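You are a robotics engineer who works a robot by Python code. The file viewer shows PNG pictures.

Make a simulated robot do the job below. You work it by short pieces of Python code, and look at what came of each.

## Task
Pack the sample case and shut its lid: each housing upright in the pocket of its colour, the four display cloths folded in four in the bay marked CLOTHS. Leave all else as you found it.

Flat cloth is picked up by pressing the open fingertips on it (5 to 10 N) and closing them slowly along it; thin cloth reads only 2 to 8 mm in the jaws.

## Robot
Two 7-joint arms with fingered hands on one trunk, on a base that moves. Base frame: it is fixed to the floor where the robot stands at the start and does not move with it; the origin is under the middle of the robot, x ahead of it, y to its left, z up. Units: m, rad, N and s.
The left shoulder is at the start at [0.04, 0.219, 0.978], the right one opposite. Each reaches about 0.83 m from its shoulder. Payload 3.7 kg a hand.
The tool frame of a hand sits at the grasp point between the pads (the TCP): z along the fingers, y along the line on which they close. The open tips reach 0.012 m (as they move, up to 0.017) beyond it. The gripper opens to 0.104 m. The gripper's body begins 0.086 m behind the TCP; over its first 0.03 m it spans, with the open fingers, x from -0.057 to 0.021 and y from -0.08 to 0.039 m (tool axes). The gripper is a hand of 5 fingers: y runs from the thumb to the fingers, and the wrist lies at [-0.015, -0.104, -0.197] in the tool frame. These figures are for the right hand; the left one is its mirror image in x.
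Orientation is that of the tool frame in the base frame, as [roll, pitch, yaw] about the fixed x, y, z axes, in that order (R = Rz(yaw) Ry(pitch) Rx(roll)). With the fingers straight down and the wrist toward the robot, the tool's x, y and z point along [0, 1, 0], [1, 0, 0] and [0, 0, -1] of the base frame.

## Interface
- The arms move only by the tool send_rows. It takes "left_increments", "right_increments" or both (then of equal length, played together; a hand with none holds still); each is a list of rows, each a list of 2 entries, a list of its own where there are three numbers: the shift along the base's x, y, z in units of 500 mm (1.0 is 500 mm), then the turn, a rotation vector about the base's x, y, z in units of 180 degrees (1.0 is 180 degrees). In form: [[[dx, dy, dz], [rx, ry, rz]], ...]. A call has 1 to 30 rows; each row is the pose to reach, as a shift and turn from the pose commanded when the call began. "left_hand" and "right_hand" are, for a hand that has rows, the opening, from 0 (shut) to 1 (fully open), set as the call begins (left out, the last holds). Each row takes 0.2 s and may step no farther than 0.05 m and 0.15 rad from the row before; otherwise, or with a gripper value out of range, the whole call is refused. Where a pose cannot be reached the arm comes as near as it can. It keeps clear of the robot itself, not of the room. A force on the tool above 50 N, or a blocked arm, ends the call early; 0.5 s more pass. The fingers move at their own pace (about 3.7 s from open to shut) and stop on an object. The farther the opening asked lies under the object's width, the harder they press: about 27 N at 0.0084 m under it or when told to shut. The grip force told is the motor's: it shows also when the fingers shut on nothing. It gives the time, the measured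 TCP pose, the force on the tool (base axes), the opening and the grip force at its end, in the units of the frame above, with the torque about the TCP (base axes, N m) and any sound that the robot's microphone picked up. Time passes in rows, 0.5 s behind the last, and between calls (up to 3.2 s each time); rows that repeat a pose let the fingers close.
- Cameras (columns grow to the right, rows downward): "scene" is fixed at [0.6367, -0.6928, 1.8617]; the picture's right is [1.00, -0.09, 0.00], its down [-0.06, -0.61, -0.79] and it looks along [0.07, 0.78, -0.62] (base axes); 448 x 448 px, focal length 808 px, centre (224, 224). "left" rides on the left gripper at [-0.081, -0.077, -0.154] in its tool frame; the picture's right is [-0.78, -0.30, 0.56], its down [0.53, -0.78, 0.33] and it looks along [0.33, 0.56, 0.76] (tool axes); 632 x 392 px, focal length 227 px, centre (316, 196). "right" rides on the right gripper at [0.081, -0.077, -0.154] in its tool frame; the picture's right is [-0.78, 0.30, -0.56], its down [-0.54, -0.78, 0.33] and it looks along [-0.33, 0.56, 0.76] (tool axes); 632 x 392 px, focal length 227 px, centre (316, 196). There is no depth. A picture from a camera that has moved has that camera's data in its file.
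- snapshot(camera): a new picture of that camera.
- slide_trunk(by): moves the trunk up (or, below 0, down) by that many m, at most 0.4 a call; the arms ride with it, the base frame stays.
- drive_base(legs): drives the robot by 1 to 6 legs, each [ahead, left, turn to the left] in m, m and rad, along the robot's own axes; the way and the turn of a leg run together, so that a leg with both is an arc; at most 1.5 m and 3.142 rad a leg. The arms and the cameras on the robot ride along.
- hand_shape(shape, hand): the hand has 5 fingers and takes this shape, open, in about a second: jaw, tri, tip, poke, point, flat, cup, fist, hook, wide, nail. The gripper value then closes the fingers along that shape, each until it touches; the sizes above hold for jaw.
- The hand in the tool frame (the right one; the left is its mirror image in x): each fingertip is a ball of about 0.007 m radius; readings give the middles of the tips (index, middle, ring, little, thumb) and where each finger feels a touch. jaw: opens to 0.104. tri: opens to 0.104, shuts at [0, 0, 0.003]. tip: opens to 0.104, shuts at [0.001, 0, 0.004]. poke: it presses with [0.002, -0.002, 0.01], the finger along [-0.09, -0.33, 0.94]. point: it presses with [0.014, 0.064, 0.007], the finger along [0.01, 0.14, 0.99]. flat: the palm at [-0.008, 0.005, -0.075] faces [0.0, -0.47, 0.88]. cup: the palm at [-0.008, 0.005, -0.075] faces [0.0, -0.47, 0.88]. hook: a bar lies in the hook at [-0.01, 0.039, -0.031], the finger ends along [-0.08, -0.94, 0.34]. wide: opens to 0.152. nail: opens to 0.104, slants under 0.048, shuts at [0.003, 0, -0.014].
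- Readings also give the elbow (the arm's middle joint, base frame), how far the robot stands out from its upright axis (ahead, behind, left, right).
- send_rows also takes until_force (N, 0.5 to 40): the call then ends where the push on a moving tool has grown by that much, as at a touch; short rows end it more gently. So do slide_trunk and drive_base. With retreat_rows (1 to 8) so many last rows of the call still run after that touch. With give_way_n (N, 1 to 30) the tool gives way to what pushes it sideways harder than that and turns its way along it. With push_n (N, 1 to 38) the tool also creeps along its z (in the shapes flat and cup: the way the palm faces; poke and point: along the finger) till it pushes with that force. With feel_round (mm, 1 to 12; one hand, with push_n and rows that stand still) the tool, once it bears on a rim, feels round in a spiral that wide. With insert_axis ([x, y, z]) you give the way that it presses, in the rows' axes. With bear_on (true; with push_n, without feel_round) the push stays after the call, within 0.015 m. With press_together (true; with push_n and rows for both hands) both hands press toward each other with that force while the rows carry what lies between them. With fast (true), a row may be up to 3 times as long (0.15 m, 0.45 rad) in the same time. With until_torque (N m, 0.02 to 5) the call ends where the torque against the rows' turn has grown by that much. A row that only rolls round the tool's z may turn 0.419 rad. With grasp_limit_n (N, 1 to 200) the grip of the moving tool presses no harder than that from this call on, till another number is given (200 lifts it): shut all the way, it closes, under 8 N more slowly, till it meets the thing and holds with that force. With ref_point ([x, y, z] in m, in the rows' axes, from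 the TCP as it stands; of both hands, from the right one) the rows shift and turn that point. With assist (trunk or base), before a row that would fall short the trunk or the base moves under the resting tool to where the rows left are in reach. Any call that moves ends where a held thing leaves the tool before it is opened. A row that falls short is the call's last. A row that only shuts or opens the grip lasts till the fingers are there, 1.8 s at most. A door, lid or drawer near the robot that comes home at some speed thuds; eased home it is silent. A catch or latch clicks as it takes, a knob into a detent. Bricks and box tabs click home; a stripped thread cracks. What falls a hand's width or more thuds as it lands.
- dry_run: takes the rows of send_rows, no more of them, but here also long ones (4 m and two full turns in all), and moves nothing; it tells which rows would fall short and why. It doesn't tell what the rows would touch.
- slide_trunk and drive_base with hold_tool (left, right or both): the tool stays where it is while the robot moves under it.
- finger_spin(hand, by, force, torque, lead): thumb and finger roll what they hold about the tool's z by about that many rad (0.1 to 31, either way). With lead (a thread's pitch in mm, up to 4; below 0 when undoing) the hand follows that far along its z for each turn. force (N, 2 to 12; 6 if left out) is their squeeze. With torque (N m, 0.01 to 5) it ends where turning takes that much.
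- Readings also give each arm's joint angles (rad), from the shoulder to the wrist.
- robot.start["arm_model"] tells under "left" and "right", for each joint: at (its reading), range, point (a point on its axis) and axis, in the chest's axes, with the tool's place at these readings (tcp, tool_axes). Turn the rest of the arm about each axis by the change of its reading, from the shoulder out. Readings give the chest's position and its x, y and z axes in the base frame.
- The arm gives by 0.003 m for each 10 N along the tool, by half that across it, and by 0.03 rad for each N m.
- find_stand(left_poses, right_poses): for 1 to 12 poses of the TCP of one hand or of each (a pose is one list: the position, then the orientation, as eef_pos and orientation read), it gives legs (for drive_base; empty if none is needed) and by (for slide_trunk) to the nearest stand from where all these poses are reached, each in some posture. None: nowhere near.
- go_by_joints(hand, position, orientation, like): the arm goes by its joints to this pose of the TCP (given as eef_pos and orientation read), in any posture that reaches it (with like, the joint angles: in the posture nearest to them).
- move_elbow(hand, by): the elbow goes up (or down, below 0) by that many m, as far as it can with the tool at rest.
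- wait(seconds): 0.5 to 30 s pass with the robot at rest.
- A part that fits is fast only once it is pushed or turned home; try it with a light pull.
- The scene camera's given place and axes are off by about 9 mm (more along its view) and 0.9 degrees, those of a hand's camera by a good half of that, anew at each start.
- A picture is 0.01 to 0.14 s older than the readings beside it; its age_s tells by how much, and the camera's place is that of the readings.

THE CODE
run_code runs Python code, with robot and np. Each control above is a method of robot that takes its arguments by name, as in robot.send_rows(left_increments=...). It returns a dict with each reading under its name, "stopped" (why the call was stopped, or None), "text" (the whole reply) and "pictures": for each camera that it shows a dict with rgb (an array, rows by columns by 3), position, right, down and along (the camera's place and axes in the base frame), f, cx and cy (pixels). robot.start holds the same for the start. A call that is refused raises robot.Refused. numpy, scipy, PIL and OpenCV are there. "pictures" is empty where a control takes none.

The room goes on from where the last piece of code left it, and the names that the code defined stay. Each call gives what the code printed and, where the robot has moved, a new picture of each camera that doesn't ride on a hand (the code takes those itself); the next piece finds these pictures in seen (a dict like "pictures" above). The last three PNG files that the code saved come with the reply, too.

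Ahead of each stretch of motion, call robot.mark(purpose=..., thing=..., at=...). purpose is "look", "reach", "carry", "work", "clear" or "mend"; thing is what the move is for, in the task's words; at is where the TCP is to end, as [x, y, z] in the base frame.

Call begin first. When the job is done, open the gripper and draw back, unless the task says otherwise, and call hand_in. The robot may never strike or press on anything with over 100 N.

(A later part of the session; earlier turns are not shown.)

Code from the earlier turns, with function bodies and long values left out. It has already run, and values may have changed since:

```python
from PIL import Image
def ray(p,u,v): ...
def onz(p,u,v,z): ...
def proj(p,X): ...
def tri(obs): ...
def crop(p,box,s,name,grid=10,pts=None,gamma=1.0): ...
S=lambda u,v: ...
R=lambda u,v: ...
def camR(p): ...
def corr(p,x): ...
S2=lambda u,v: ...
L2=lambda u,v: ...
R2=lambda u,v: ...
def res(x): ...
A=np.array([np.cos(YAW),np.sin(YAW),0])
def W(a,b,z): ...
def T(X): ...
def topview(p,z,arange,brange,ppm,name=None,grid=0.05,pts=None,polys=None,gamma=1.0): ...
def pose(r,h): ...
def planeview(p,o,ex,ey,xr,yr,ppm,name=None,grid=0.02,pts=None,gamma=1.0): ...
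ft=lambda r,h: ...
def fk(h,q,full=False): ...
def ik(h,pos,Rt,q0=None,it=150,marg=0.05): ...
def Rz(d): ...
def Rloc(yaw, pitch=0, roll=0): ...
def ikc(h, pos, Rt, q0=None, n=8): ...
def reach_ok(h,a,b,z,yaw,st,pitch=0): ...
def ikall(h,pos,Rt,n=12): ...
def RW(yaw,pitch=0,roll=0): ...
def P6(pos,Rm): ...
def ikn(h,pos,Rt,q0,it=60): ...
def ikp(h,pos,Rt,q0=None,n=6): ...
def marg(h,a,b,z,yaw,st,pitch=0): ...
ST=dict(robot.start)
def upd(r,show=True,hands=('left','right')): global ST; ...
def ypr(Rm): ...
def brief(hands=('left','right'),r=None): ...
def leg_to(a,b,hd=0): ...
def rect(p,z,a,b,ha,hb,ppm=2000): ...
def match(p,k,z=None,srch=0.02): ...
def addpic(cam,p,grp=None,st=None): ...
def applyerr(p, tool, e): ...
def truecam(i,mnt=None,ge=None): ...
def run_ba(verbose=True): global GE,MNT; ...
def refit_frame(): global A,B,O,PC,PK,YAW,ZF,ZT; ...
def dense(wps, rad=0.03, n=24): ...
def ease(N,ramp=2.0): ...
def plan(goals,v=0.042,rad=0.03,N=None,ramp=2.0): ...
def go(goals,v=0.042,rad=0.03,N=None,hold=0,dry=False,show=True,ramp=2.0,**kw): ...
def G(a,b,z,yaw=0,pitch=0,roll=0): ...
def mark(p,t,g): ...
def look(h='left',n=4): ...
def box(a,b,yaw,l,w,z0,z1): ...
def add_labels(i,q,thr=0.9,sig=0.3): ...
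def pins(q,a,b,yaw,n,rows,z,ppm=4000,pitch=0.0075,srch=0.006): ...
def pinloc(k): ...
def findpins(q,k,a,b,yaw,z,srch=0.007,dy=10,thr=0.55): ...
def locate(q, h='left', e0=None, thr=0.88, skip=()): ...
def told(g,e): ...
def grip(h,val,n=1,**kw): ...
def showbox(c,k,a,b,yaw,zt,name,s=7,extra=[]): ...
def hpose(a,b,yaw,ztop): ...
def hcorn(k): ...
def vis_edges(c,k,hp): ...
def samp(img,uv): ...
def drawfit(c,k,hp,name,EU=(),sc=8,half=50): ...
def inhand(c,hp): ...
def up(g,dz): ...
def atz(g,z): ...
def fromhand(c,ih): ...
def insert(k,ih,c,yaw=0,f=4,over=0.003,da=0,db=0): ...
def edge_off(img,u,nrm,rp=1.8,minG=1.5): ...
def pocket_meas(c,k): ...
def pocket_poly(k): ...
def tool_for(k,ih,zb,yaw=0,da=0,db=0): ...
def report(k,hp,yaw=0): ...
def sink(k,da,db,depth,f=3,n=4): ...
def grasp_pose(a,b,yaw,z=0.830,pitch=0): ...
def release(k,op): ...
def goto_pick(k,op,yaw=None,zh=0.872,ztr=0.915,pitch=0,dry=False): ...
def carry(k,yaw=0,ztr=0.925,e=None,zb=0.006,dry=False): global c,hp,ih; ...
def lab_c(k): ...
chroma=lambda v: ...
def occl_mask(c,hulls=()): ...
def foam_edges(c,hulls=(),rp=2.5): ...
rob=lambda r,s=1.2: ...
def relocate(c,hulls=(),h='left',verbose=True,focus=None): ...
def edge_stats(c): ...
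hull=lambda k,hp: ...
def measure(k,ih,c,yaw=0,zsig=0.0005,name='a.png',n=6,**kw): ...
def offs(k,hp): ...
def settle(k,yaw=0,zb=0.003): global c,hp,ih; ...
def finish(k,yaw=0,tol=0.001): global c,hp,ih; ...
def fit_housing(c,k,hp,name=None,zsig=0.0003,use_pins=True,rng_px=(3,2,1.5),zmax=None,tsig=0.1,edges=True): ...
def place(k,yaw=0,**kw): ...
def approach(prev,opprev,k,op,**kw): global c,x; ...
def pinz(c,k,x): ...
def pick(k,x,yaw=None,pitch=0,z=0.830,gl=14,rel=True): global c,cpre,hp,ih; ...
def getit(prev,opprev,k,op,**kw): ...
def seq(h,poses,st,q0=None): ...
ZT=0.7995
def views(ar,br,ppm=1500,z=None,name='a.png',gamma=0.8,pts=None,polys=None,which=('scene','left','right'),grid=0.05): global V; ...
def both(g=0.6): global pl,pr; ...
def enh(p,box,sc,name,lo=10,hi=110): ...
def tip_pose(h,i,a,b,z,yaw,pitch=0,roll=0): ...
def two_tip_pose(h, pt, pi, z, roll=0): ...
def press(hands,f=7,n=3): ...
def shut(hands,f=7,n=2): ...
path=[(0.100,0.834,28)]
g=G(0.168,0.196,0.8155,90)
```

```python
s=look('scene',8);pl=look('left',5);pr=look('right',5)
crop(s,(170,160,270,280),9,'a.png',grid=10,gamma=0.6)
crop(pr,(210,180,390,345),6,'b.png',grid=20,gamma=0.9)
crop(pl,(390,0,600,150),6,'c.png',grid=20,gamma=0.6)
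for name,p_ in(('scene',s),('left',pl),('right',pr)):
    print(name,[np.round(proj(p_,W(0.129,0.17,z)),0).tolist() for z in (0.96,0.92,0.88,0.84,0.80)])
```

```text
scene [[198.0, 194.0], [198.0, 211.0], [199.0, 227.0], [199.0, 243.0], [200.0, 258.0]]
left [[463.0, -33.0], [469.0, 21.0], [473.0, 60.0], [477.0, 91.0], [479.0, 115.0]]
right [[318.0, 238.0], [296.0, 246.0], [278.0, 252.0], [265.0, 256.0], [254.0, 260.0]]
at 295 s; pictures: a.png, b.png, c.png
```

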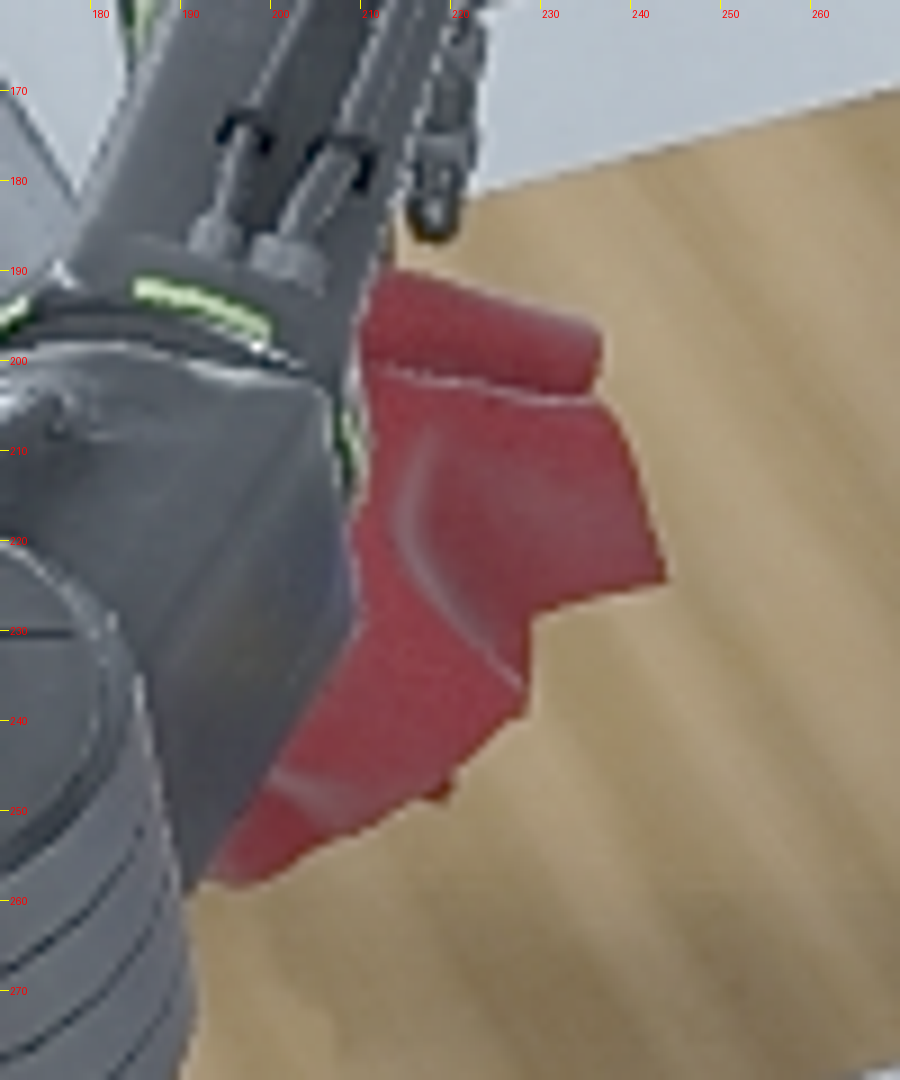

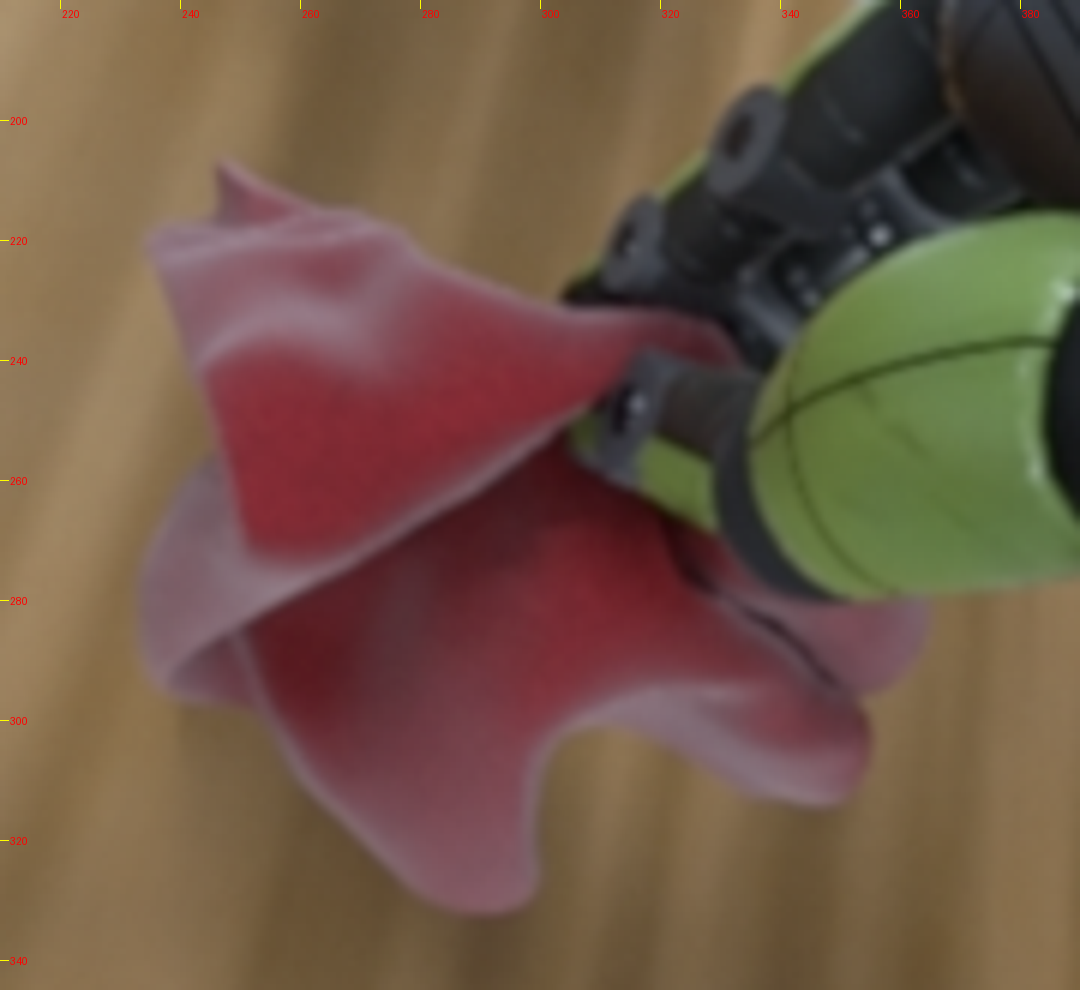

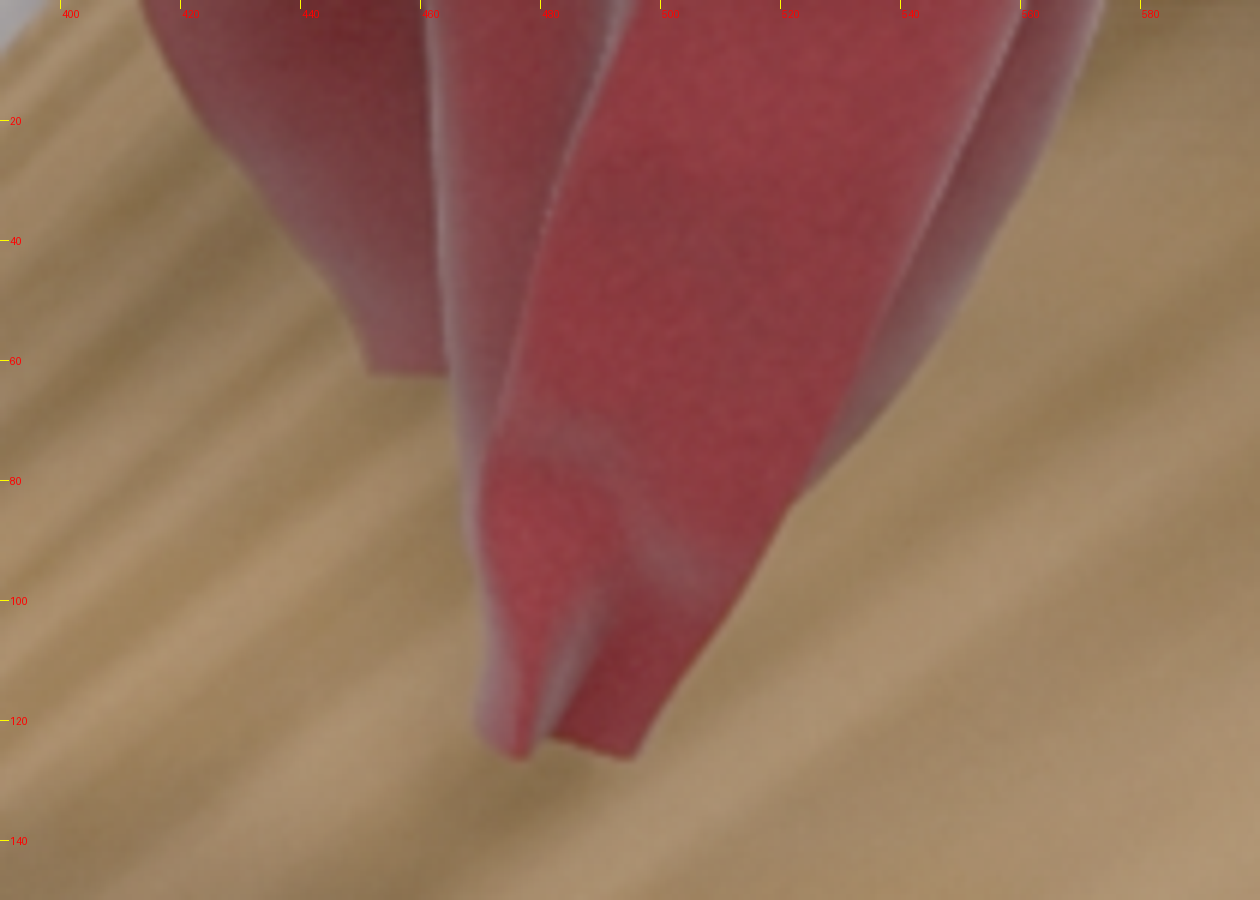

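```python
def t3(obs):
    X,e=tri(obs);return np.round(T(X),3),np.round(e,1).tolist()
print('left fold end',t3([(pl,495,126),(pr,235,220)]),t3([(pl,477,126),(pr,247,207)]))
print('ridge far end',t3([(s,236,196),(pr,364,284)]))
print('far corner R',t3([(s,244,224),(pr,350,312)]), t3([(s,228,238),(pr,292,331)]))
print('right fold end',t3([(s,195,258),(pr,240,296)]))
def epi(p1,u,v,p2,zs):
    return [(z,np.round(T(onz(p1,u,v,z))[:2],3).tolist(),np.round(proj(p2,onz(p1,u,v,z)),0).tolist()) for z in zs]
for uv in [(250,278),(240,296),(268,215),(292,331)]:
    print(uv,epi(pr,*uv,pl,[0.95,0.93,0.91,0.89,0.87,0.84,0.81]))
print(T(pl['position']),T(pr['position']))
print(np.round([T(x) for x in ft(ST,'right')],4))
```

```text
left fold end (array([0.078, 0.198, 0.848]), [[-0.1, -0.0], [-0.1, 0.0]]) (array([0.082, 0.213, 0.863]), [[-1.3, -0.4], [-0.9, 0.1]])
ridge far end (array([0.197, 0.148, 0.949]), [[-0.3, 0.6], [1.3, -0.2]])
far corner R (array([0.208, 0.122, 0.906]), [[2.3, -3.4], [-7.1, 0.8]]) (array([0.158, 0.098, 0.897]), [[-0.8, 0.7], [2.1, 0.2]])
right fold end (array([0.105, 0.12 , 0.851]), [[2.2, -1.0], [-4.1, -1.3]])
(250, 278) [(0.95, [0.084, 0.127], [596.0, -83.0]), (0.93, [0.091, 0.129], [572.0, -38.0]), (0.91, [0.097, 0.132], [553.0, -4.0]), (0.89, [0.103, 0.135], [537.0, 24.0]), (0.87, [0.109, 0.137], [525.0, 46.0]), (0.84, [0.119, 0.141], [510.0, 73.0]), (0.81, [0.128, 0.145], [499.0, 94.0])]
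(240, 296) [(0.95, [0.081, 0.114], [627.0, -106.0]), (0.93, [0.087, 0.115], [601.0, -59.0]), (0.91, [0.093, 0.116], [580.0, -22.0]), (0.89, [0.099, 0.118], [564.0, 7.0]), (0.87, [0.105, 0.119], [551.0, 30.0]), (0.84, [0.113, 0.12], [535.0, 58.0]), (0.81, [0.122, 0.122], [523.0, 80.0])]
(268, 215) [(0.95, [0.084, 0.177], [514.0, -7.0]), (0.93, [0.09, 0.185], [494.0, 33.0]), (0.91, [0.096, 0.194], [477.0, 63.0]), (0.89, [0.102, 0.202], [465.0, 88.0]), (0.87, [0.108, 0.211], [454.0, 107.0]), (0.84, [0.118, 0.224], [442.0, 131.0]), (0.81, [0.127, 0.237], [432.0, 150.0])]
(292, 331) [(0.95, [0.126, 0.099], [563.0, -112.0]), (0.93, [0.137, 0.098], [543.0, -73.0]), (0.91, [0.148, 0.098], [527.0, -42.0]), (0.89, [0.159, 0.097], [514.0, -18.0]), (0.87, [0.171, 0.097], [504.0, 2.0]), (0.84, [0.187, 0.096], [492.0, 26.0]), (0.81, [0.204, 0.095], [482.0, 45.0])]
[-0.04462217  0.31237041  1.06903622] [0.03188398 0.10418861 1.11904494]
[[0.1225 0.1752 0.9569]
 [0.1424 0.1679 0.9571]
 [0.1558 0.1648 0.9611]
 [0.1718 0.1642 0.9737]
 [0.1275 0.1616 0.9584]]
at 295 s; pictures: none, as the robot has not moved
```

```python
import cv2
def virt(p,target,f=900,size=700,gamma=0.7,upv=(0,0,1)):
    d=np.array(target)-np.array(p['position']);d/=np.linalg.norm(d)
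    r=np.cross(d,upv);r/=np.linalg.norm(r);dn=np.cross(d,r)
    u,v=np.meshgrid(np.arange(size)-size/2,np.arange(size)-size/2)
    ray=d+u[...,None]/f*r+v[...,None]/f*dn
    x=ray@np.array(p['right']);y=ray@np.array(p['down']);z=ray@np.array(p['along'])
    mx=(p['cx']+p['f']*x/z-0.5).astype(np.float32);my=(p['cy']+p['f']*y/z-0.5).astype(np.float32)
    im=cv2.remap(p['rgb'].astype(np.float32),mx,my,cv2.INTER_CUBIC)
    return Image.fromarray((255*(np.clip(im,0,255)/255)**gamma).astype(np.uint8))
def side(ims,name):
    im=Image.new('RGB',(sum(i.width for i in ims),ims[0].height));x=0
    for i in ims: im.paste(i,(x,0));x+=i.width
    im.save(name)
c=W(0.13,0.165,0.89)
side([virt(pl,c,800),virt(pr,c,800),virt(s,c,4500)],'a.png')
```

```text
at 295 s; pictures: none, as the robot has not moved
```

```python
side([virt(pl,c,800,600),virt(pr,c,800,600),virt(s,c,4000,600)],'v.png')
import os;print(os.path.abspath('v.png'))
```

```text
/workdir/runs/start0/v.png
at 295 s; pictures: v.png
```

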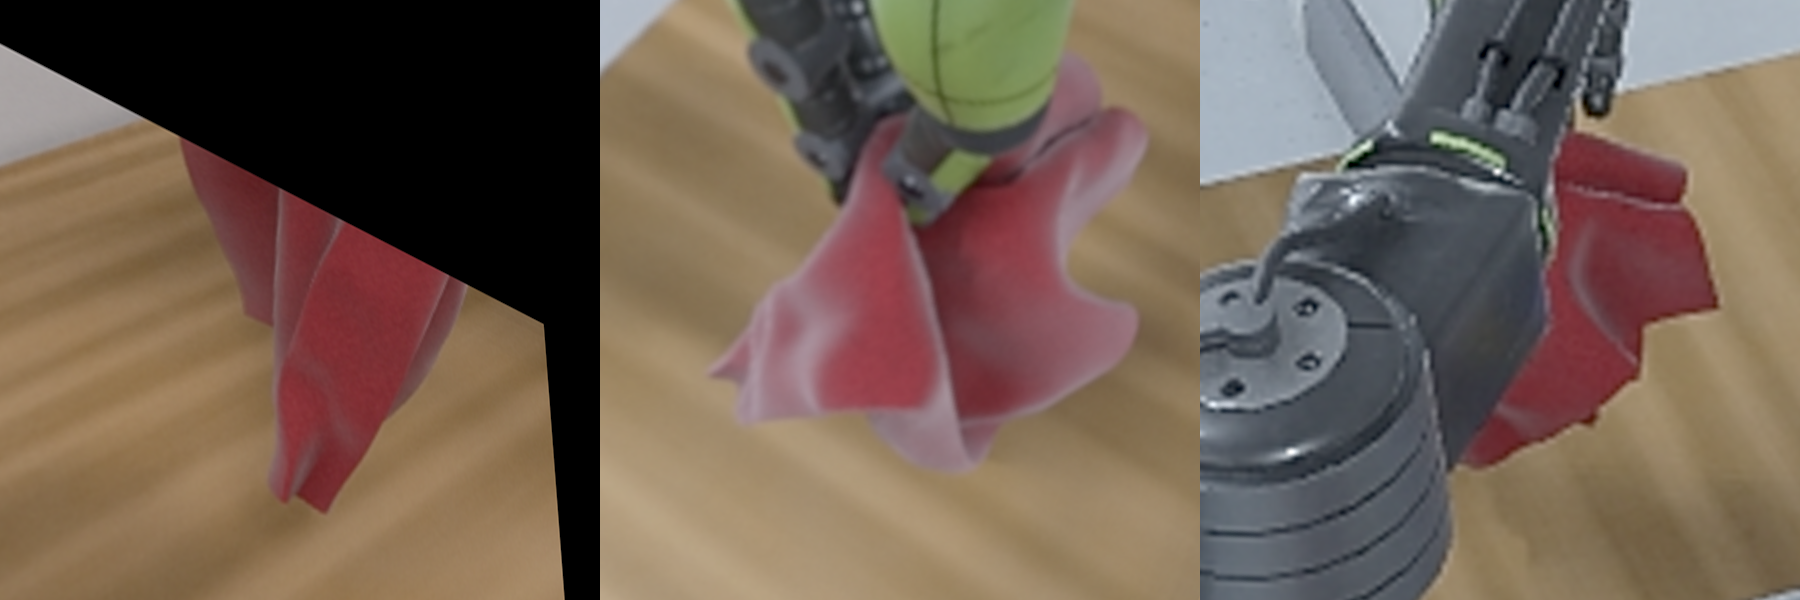

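```python
r=upd(robot.wait(seconds=0.5))
mark('mend','red cloth',G(0.12,0.195,0.82,90))
go({'right':[G(0.12,0.195,0.925,88),G(0.12,0.195,0.865,90)]},v=0.014)
s=look('scene',3);pl=look('left',3);pr=look('right',3)
c=W(0.12,0.195,0.82)
side([virt(pl,c,600,600),virt(pr,c,600,600),virt(s,c,3000,600)],'v2.png')
```

```text
t=295.0 stopped=None base [-0.4098  0.1291] 0.18 chest z 1.0962
  left [0.0599 0.3696 0.9299] [-9.8  5.2 -0.2] F [-0.2, 0.0, -0.6] gap 0.0506 grip 0.1 jaw q [ 1.24  1.16 -1.1   2.19  1.02 -1.26  0.84] elb [-0.24  0.63  1.06]
  right [0.1292 0.1695 0.9614] [80.2  0.1  0.1] F [-0.4, 0.0, -0.3] gap 0.0 grip 26.8 jaw q [ 1.69  0.3  -1.55  1.24  1.96 -1.08 -0.52] elb [-0.06 -0.16  1.13]
    left_mean force : [-0.28, -0.02, -0.55]
    right_mean force : [-0.38, 0.07, -0.25]
t=297.4 stopped=None base [-0.4098  0.1291] 0.18 chest z 1.0963
  right [0.12   0.1955 0.8649] [89.6  0.2  0. ] F [0.2, -0.1, 0.0] gap 0.0 grip 27.2 jaw q [ 1.5   0.21 -1.57  1.15  1.94 -1.02 -0.75] elb [-0.06 -0.14  1.08]
    right joints allow a turn about the tool's z of : [2.793, -0.698]
at 301 s; pictures: scene, v2.png
```

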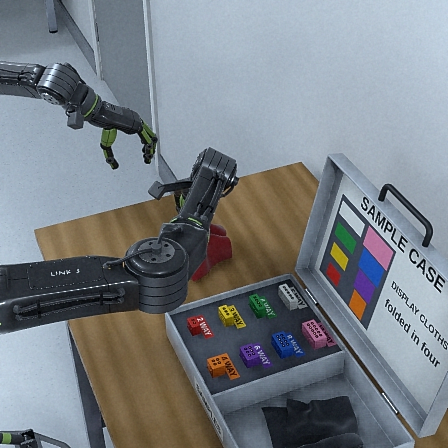

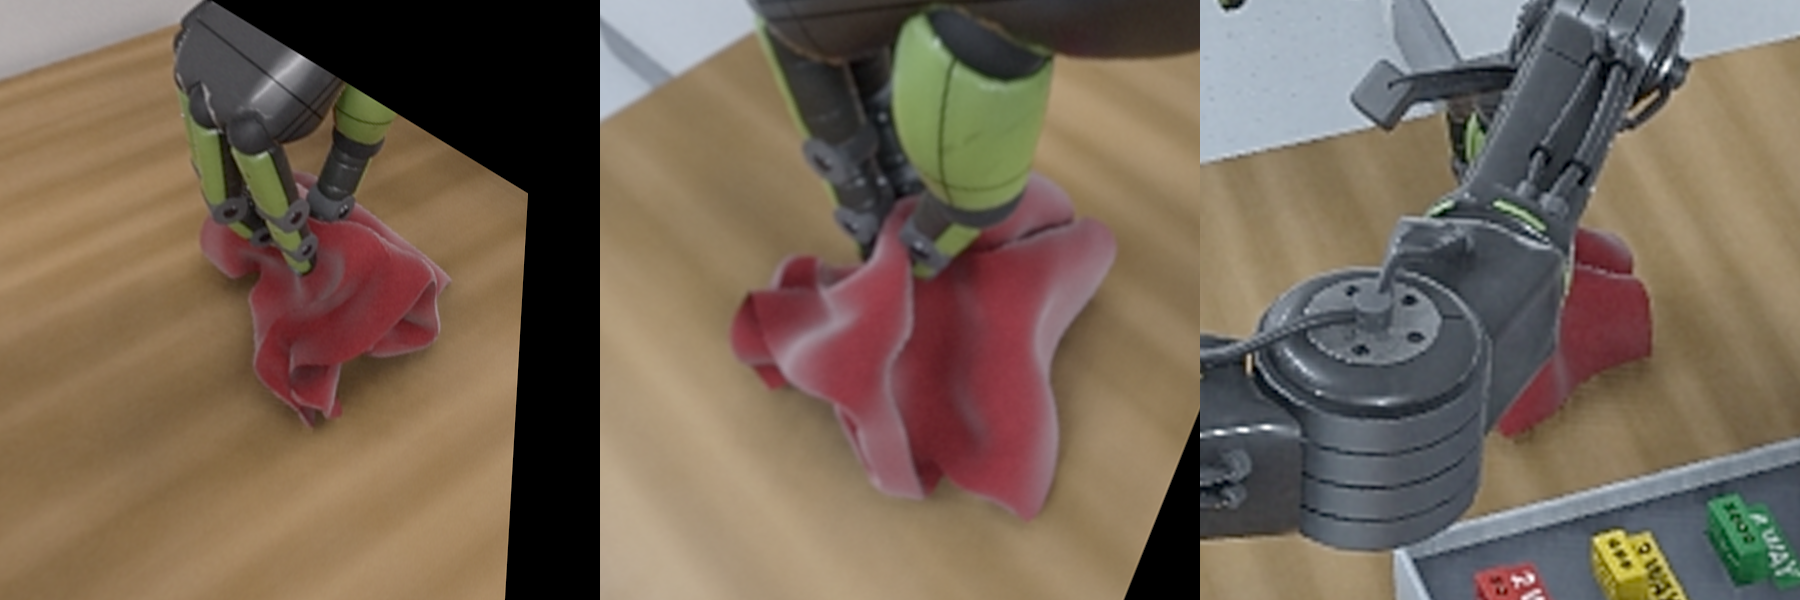

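```python
go({'right':[G(0.16,0.19,0.86,90),G(0.195,0.19,0.835,90)]},v=0.022)
go({'right':[G(0.197,0.19,0.84,90)]},N=4,right_hand=0.3)
go({'right':[G(0.197,0.19,0.885,88),G(0.11,0.09,0.90,40)]},v=0.04,right_hand=0.4)
s=look('scene',3);pl=look('left',3);pr=look('right',3)
c=W(0.15,0.19,0.81)
side([virt(pl,c,800,600),virt(pr,c,700,600),virt(s,c,3300,600)],'v2.png')
views((0.0,0.32),(0.02,0.36),ppm=1750,name='c.png',gamma=0.8,z=0.805)
```

```text
t=306.2 stopped=None base [-0.4098  0.1291] 0.18 chest z 1.0963
  right [0.1953 0.1894 0.8356] [90.2 -0.7 -0.1] F [-0.1, -0.2, -0.1] gap 0.0 grip 26.8 jaw q [ 1.44 -0.11 -1.46  0.38  2.   -1.23 -1.21] elb [-0.06 -0.04  1.06]
    right joints allow a turn about the tool's z of : [2.443, 0.0]
t=307.5 stopped=None base [-0.4098  0.1292] 0.18 chest z 1.0963
  right [0.1971 0.1898 0.8401] [90.3  0.2  0.1] F [0.1, 0.1, -0.1] gap 0.0319 grip 0.1 jaw q [ 1.45 -0.12 -1.45  0.35  2.01 -1.24 -1.23] elb [-0.06 -0.03  1.06]
    right joints allow a turn about the tool's z of : [2.443, 0.0]
t=310.1 stopped=None base [-0.4098  0.1291] 0.18 chest z 1.0965
  right [0.1086 0.0896 0.8996] [39.7  0.1 -0.1] F [-0.2, -0.1, 0.0] gap 0.0414 grip 0.1 jaw q [ 1.82  0.57 -1.89  1.77  1.35 -0.8   0.66] elb [-0.1  -0.24  1.16]
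    right joints allow a turn about the tool's z of : [3.142, -2.269]
at 310 s; pictures: scene, v2.png, c.png
```

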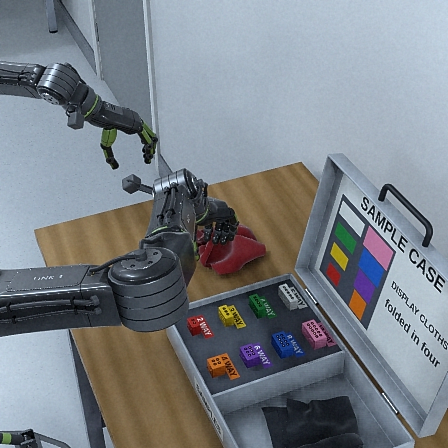

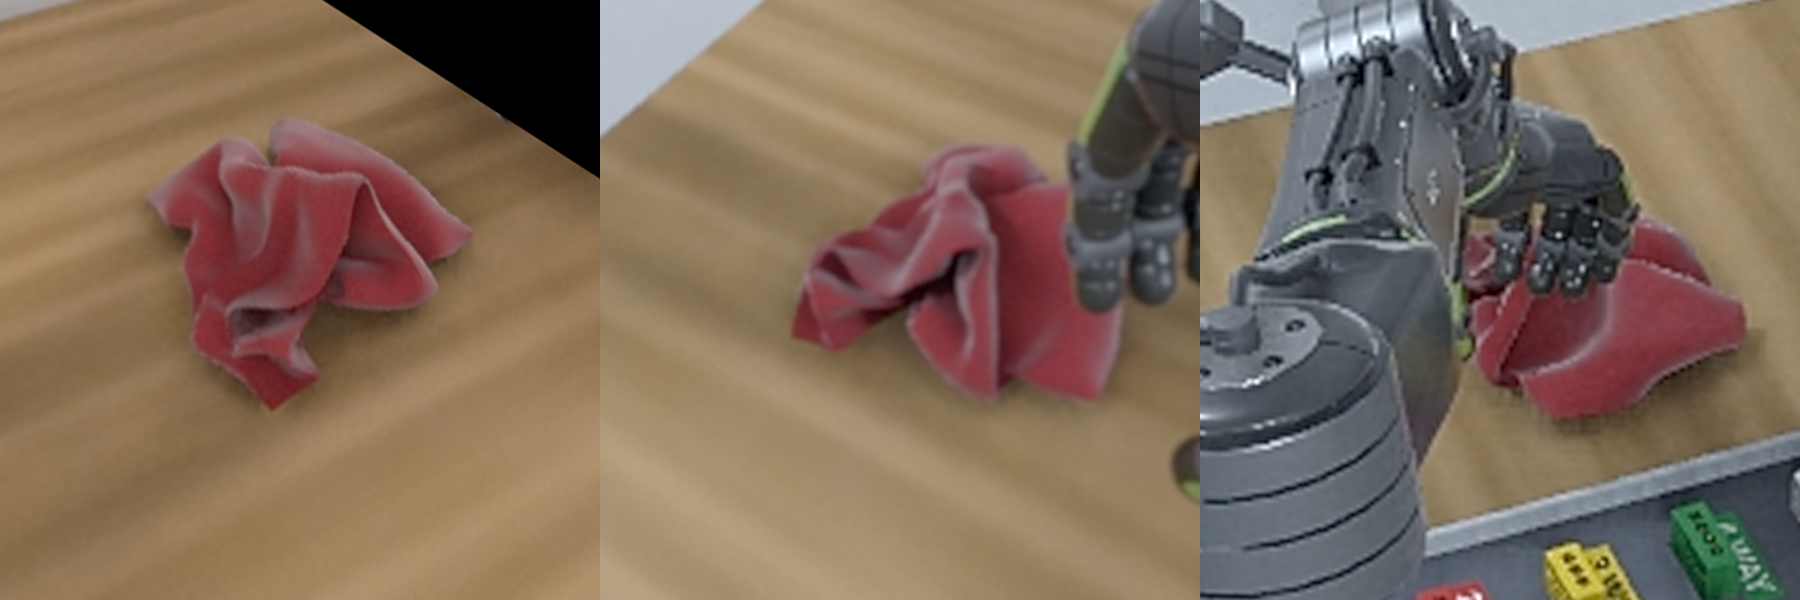

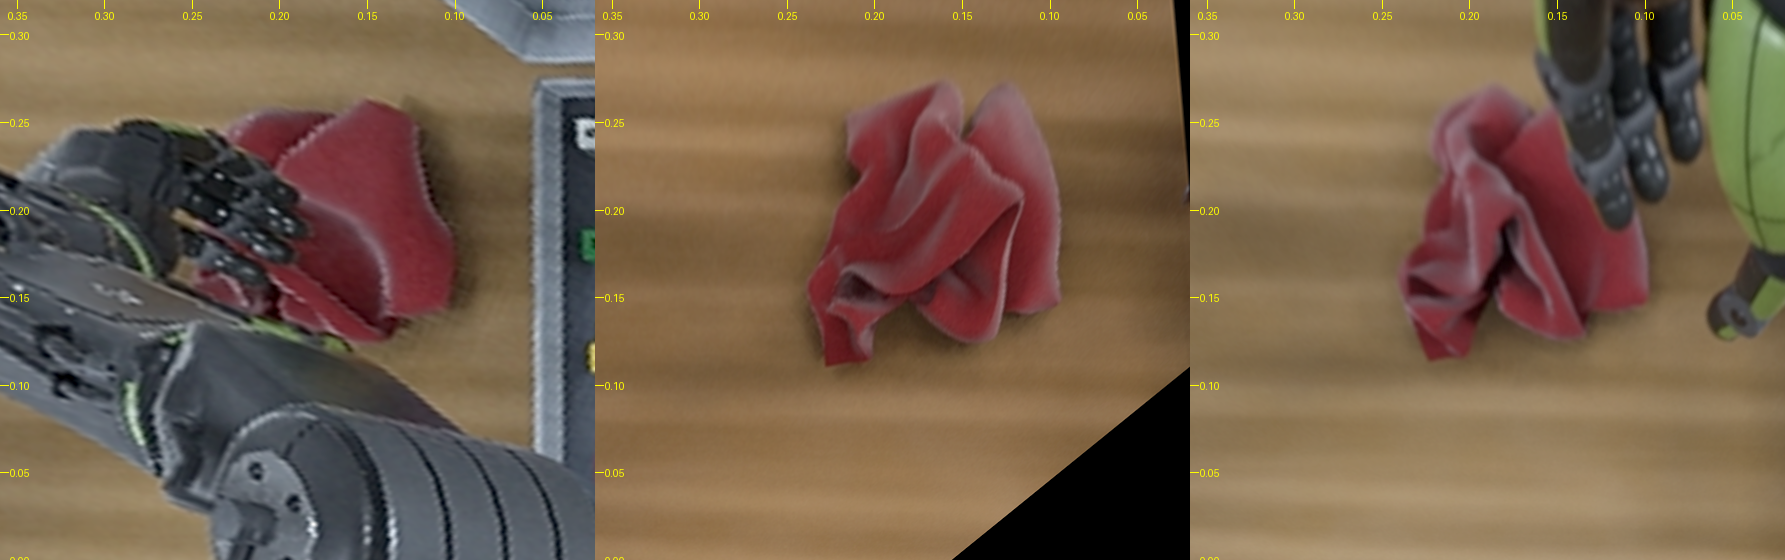

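```python
g=G(0.130,0.213,0.8135,70)
wl=[G(0.09,0.29,0.91,25),up(g,0.05),up(g,0.022)]
wr=[G(0.06,-0.02,0.95,20),G(0.03,-0.10,0.96,10)]
go({'left':wl+[g],'right':wr},dry=True)
print(seq('left',[(0.09,0.29,0.91,25),(0.13,0.213,0.86,70),(0.13,0.213,0.811,70),(0.13,0.2,1.0,30),(0.13,0.16,1.11,0),(0.13,0.3,0.95,-5)],(-0.41,0.129,1.097)))
```

```text
14 rows: every row is in reach
left fingertips at the last pose, as now bent (base frame): [[0.698, 0.609, 0.809], [0.681, 0.61, 0.809], [0.664, 0.612, 0.813], [0.65, 0.615, 0.825], [0.688, 0.543, 0.81]]
right fingertips at the last pose, as now bent (base frame): [[0.711, 0.267, 0.956], [0.719, 0.252, 0.956], [0.727, 0.237, 0.96], [0.735, 0.225, 0.972], [0.663, 0.236, 0.957]]
 0.49(6) 0.36(6) 0.37(6) 0.52(6) 0.62(6) 0.67(4)
at 310 s; pictures: scene
```

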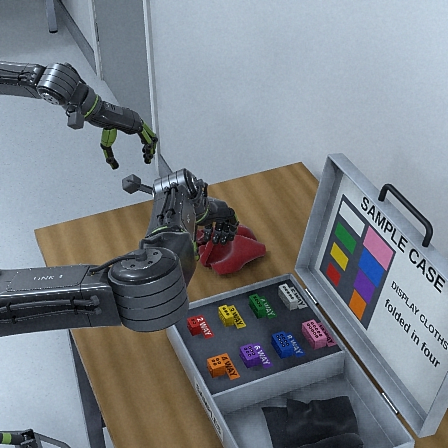

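```python
mark('mend','red cloth',g)
go({'left':wl,'right':wr},v=0.042,left_hand=0.42)
pts=[W(*T(x)[:2],ZT) for x in ft(ST,'left')]
print(np.round([T(x) for x in ft(ST,'left')],4))
views((0.05,0.29),(0.06,0.32),ppm=2300,name='c.png',gamma=0.8,z=0.805)
both(0.8)
```

```text
t=313.9 stopped=None base [-0.4098  0.1291] 0.18 chest z 1.0911
  left [0.1296 0.2131 0.8348] [69.7 -0.1  0.4] F [-0.4, 0.1, -0.4] gap 0.0433 grip 0.0 jaw q [ 1.54  0.16 -1.72  1.32  1.13 -1.88  2.34] elb [-0.06  0.38  1.08]
  right [ 0.031  -0.0993  0.9596] [10.3  0.  -0.1] F [-0.1, -0.2, -0.1] gap 0.0414 grip 0.0 jaw q [ 2.12  1.15 -1.94  2.22  1.29 -1.14  0.97] elb [-0.24 -0.37  1.16]
    left joints allow a turn about the tool's z of : [3.84, -1.047]
    right joints allow a turn about the tool's z of : [2.443, -3.665]
[[0.1455 0.2382 0.83  ]
 [0.1302 0.244  0.8306]
 [0.1134 0.2514 0.8345]
 [0.101  0.2574 0.8483]
 [0.1188 0.1851 0.8324]]
at 314 s; pictures: scene, c.png, a.png, b.png
```

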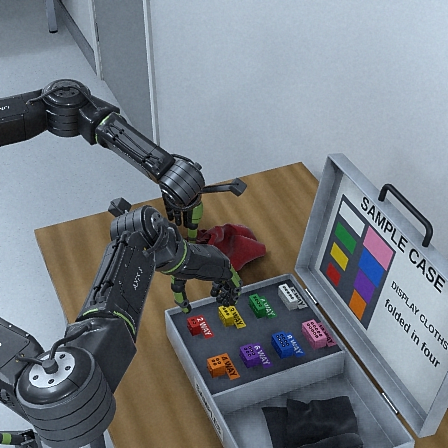

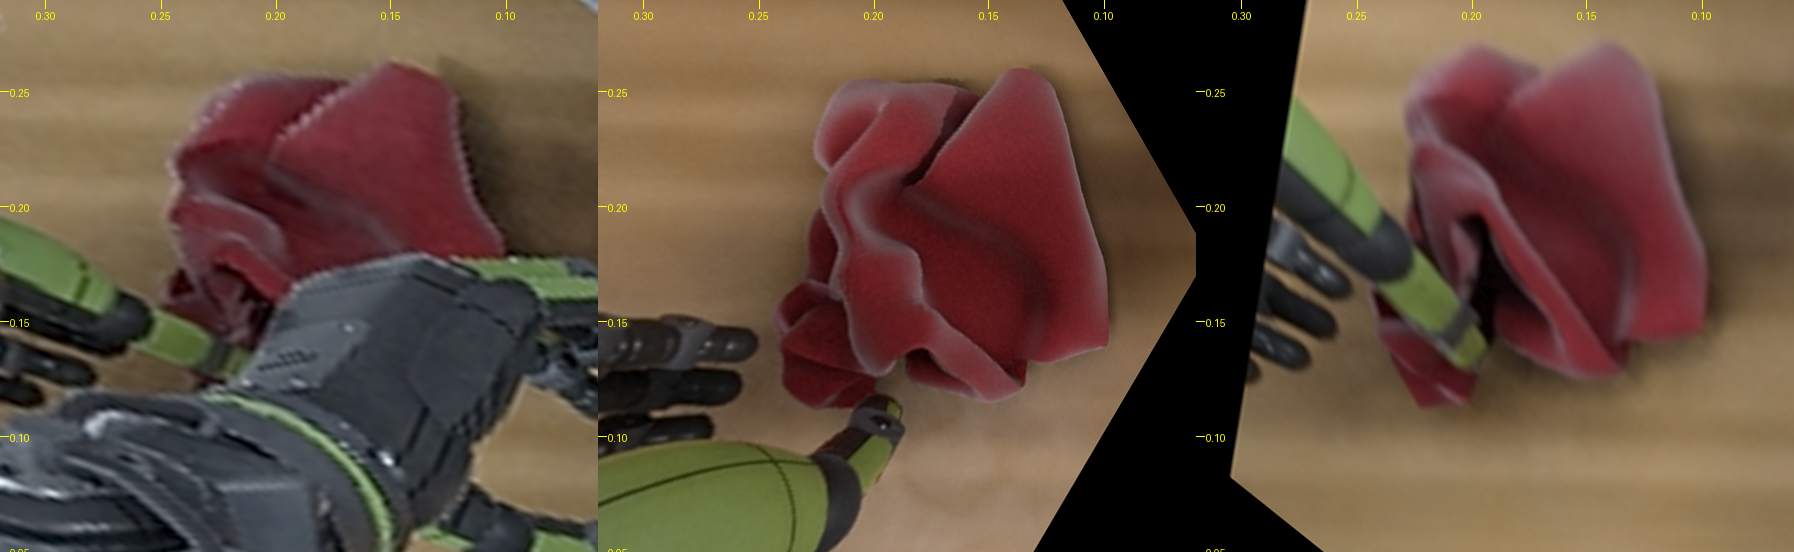

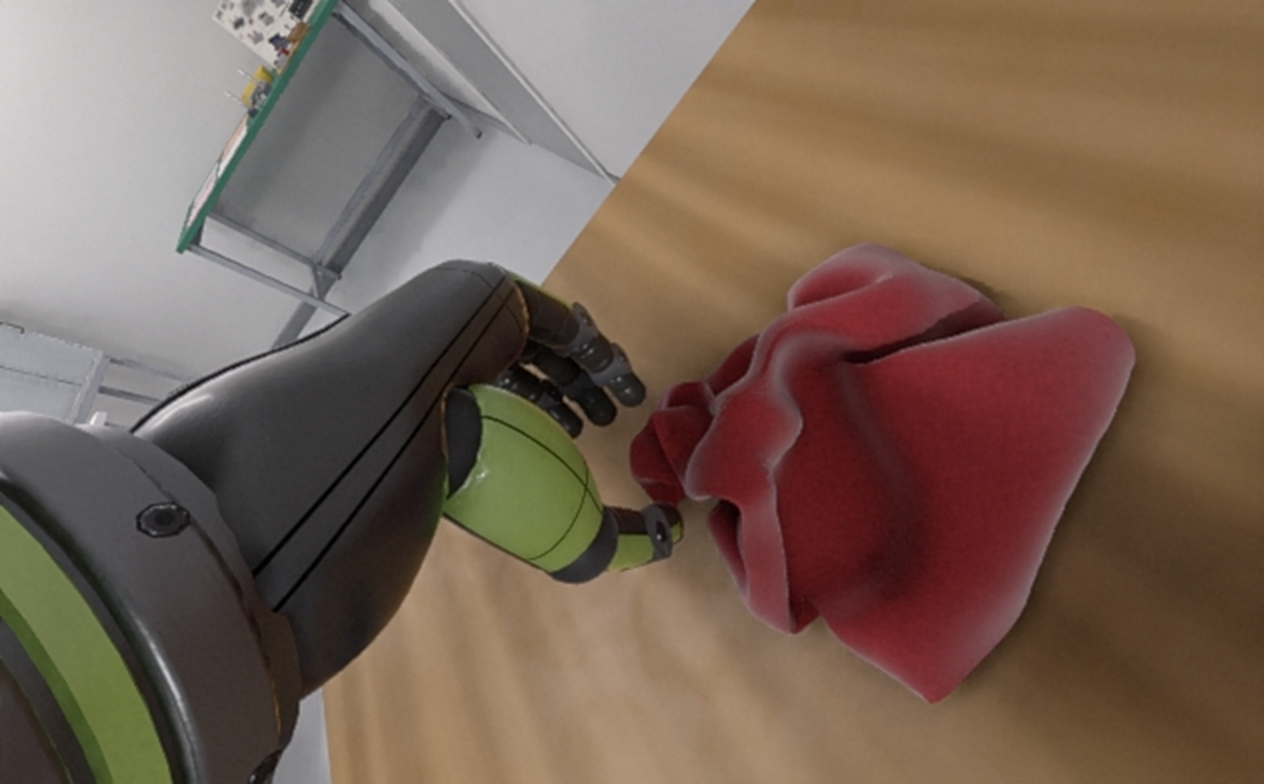

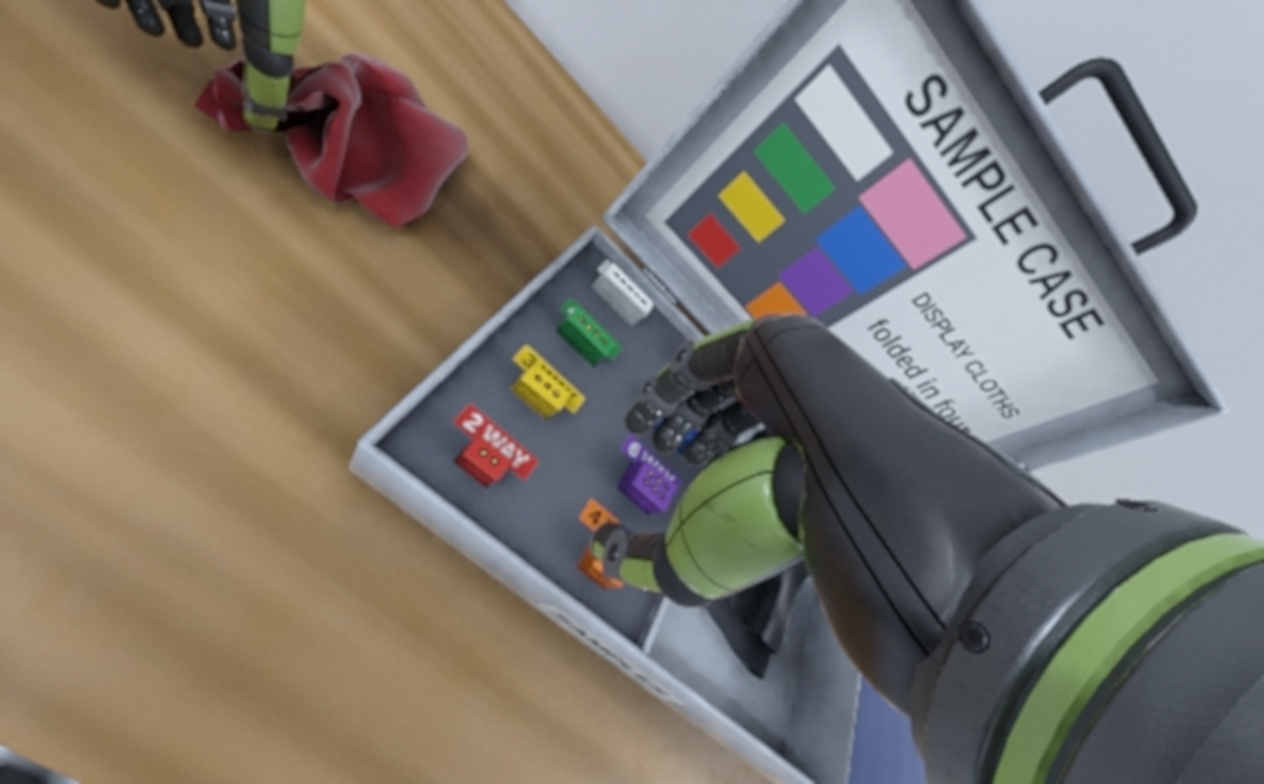

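```python
g=G(0.127,0.214,0.8135,70)
go({'left':[g]},N=3)
press(['left'],3,2)
shut(['left'],3)
print(ST['left_fingertips'])
if ST['left_gripper_force']>20:
    go({'left':[G(0.12,0.22,0.90,62),G(0.13,0.21,1.02,30),G(0.14,0.19,1.115,0)]},v=0.035)
s=look('scene',2);pl=look('left',2);pr=look('right',2)
c=W(0.14,0.19,0.96)
side([virt(pl,c,500,700),virt(pr,c,650,700),virt(s,c,2700,700)],'v2.png')
```

```text
t=315.1 stopped=None base [-0.4098  0.1291] 0.18 chest z 1.0911
  left [0.1272 0.2138 0.8136] [70.3 -0.1  0. ] F [-0.4, 0.3, -0.4] gap 0.0433 grip 0.1 jaw q [ 1.5   0.16 -1.73  1.32  1.1  -1.86  2.37] elb [-0.06  0.38  1.07]
    left joints allow a turn about the tool's z of : [3.84, -1.222]
t=315.8 stopped=None base [-0.4098  0.1292] 0.18 chest z 1.0912
  left [0.127  0.2133 0.8117] [70.3 -0.1  0. ] F [-0.5, 0.4, 0.8] gap 0.0436 grip 0.1 jaw q [ 1.5   0.15 -1.73  1.31  1.1  -1.86  2.37] elb [-0.06  0.38  1.06]
    left_mean force : [-0.52, 0.18, -0.07]
    left_touch : [[-0.0103, 0.0293, 0.0124], None, None, None, [-0.004, -0.033, 0.0116]]
    right_mean force : [0.03, -0.11, -0.08]
    left joints allow a turn about the tool's z of : [2.094, -1.222]
t=318.1 stopped=None base [-0.4098  0.1291] 0.18 chest z 1.0911
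  left [0.1277 0.2129 0.8138] [70.3 -0.2 -0.1] F [-0.3, -0.7, 4.2] gap 0.0 grip 26.9 jaw q [ 1.5   0.16 -1.73  1.32  1.1  -1.86  2.37] elb [-0.06  0.38  1.07]
    left_mean force : [-0.32, -0.29, 4.45]
    right_mean force : [0.02, -0.15, -0.12]
    left joints allow a turn about the tool's z of : [3.84, -1.222]
[[-0.0061, 0.0013, 0.0038], [0.0125, 0.0025, 0.0054], [0.0279, -0.0004, 0.0011], [0.0429, 0.0019, -0.0131], [0.001, -0.011, 0.0044]]
t=321.7 stopped=None base [-0.4098  0.1291] 0.18 chest z 1.091
  left [0.1389 0.1904 1.1133] [-0.2  0.1  0. ] F [-0.6, -0.1, -0.5] gap 0.0 grip 27.2 jaw q [ 2.04  0.4  -1.53  1.47  1.41 -1.52  1.06] elb [-0.1   0.45  1.23]
    left joints allow a turn about the tool's z of : [1.92, -1.396]
at 323 s; pictures: scene
```

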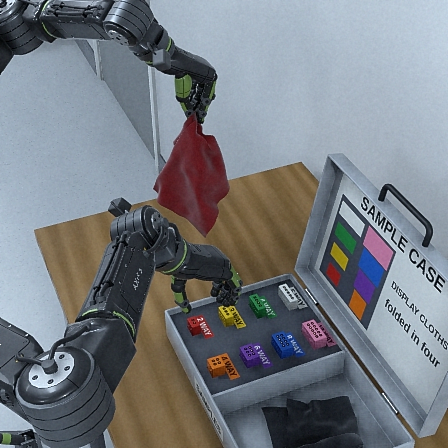

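```python
s=look('scene',4);pl=look('left',3);pr=look('right',3)
c=W(0.14,0.19,0.96)
side([virt(pl,c,700,700,upv=A),virt(pr,c,650,700),virt(s,c,3500,700)],'v3.png')
crop(s,(130,90,260,250),7,'v4.png',grid=10,gamma=0.6)
print('ok')
```

```text
ok
at 323 s; pictures: v4.png
```

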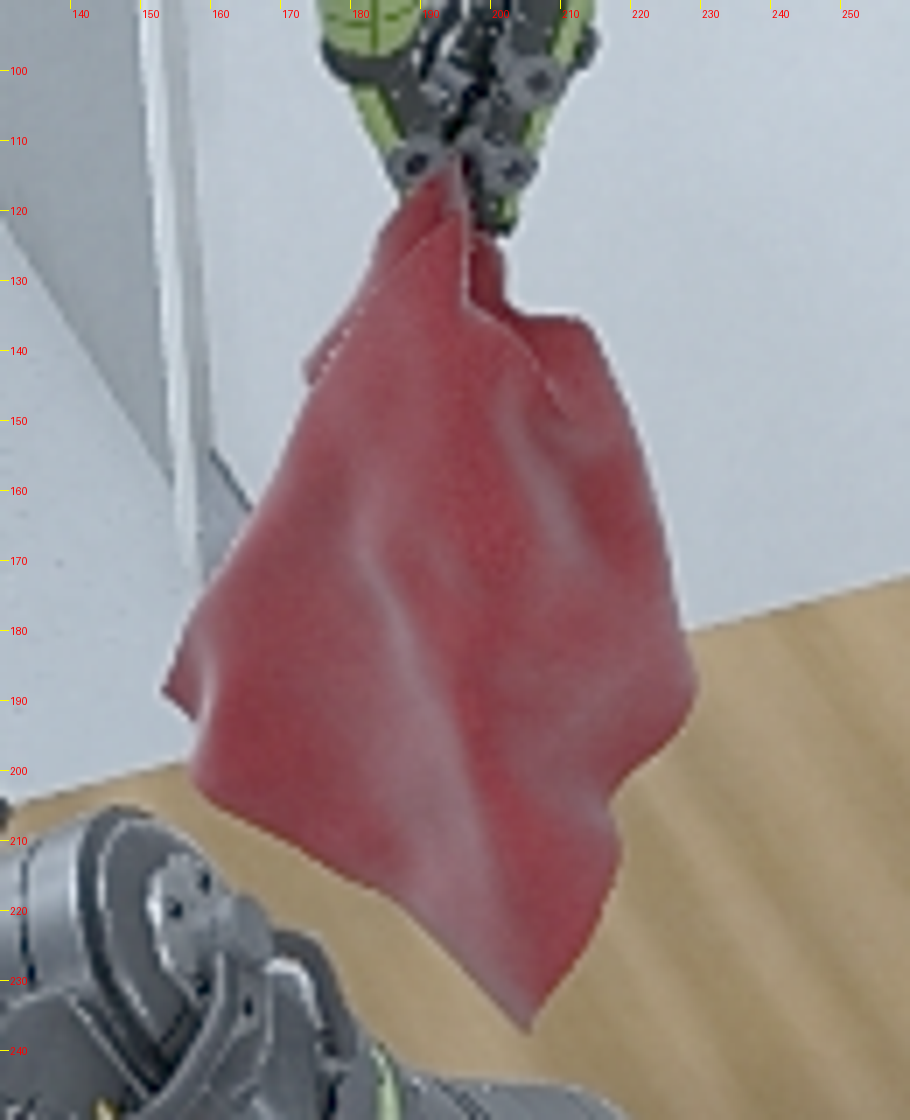

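View /workdir/runs/start0/v3.png

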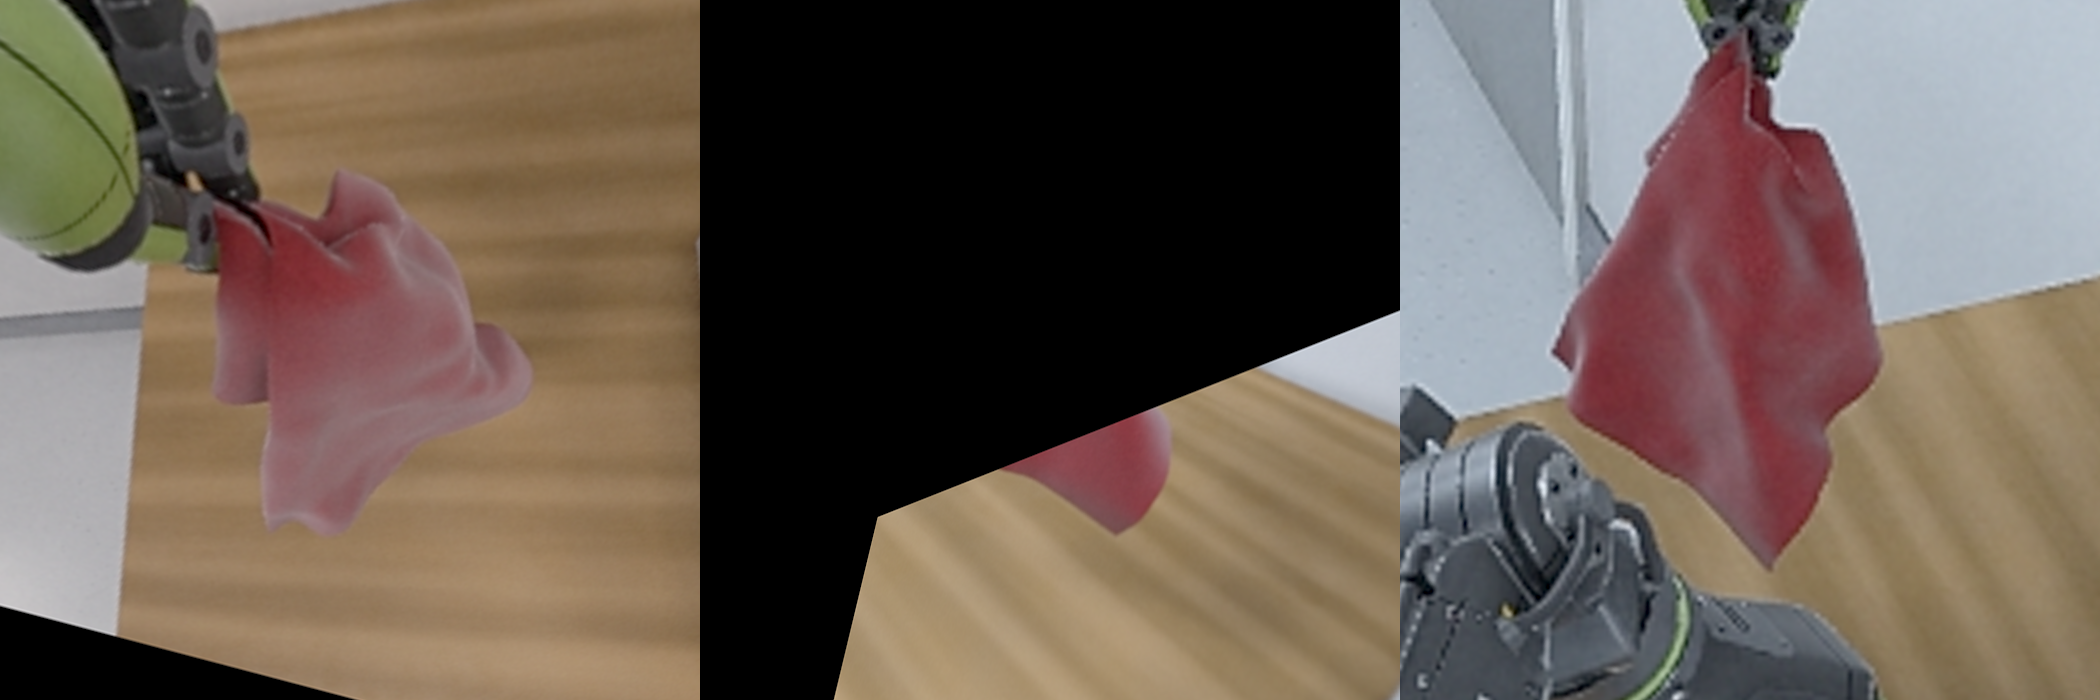

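```python
for p_,n in((pl,'a.png'),(pr,'b.png')): Image.fromarray((255*(p_['rgb']/255.)**0.7).astype(np.uint8)).resize((1264,784),Image.LANCZOS).save(n)
print(T(pl['position']),T(pr['position']))
```

```text
[0.0590544  0.11610531 1.25993028] [-0.06292178 -0.03058311  1.11733122]
at 323 s; pictures: a.png, b.png
```

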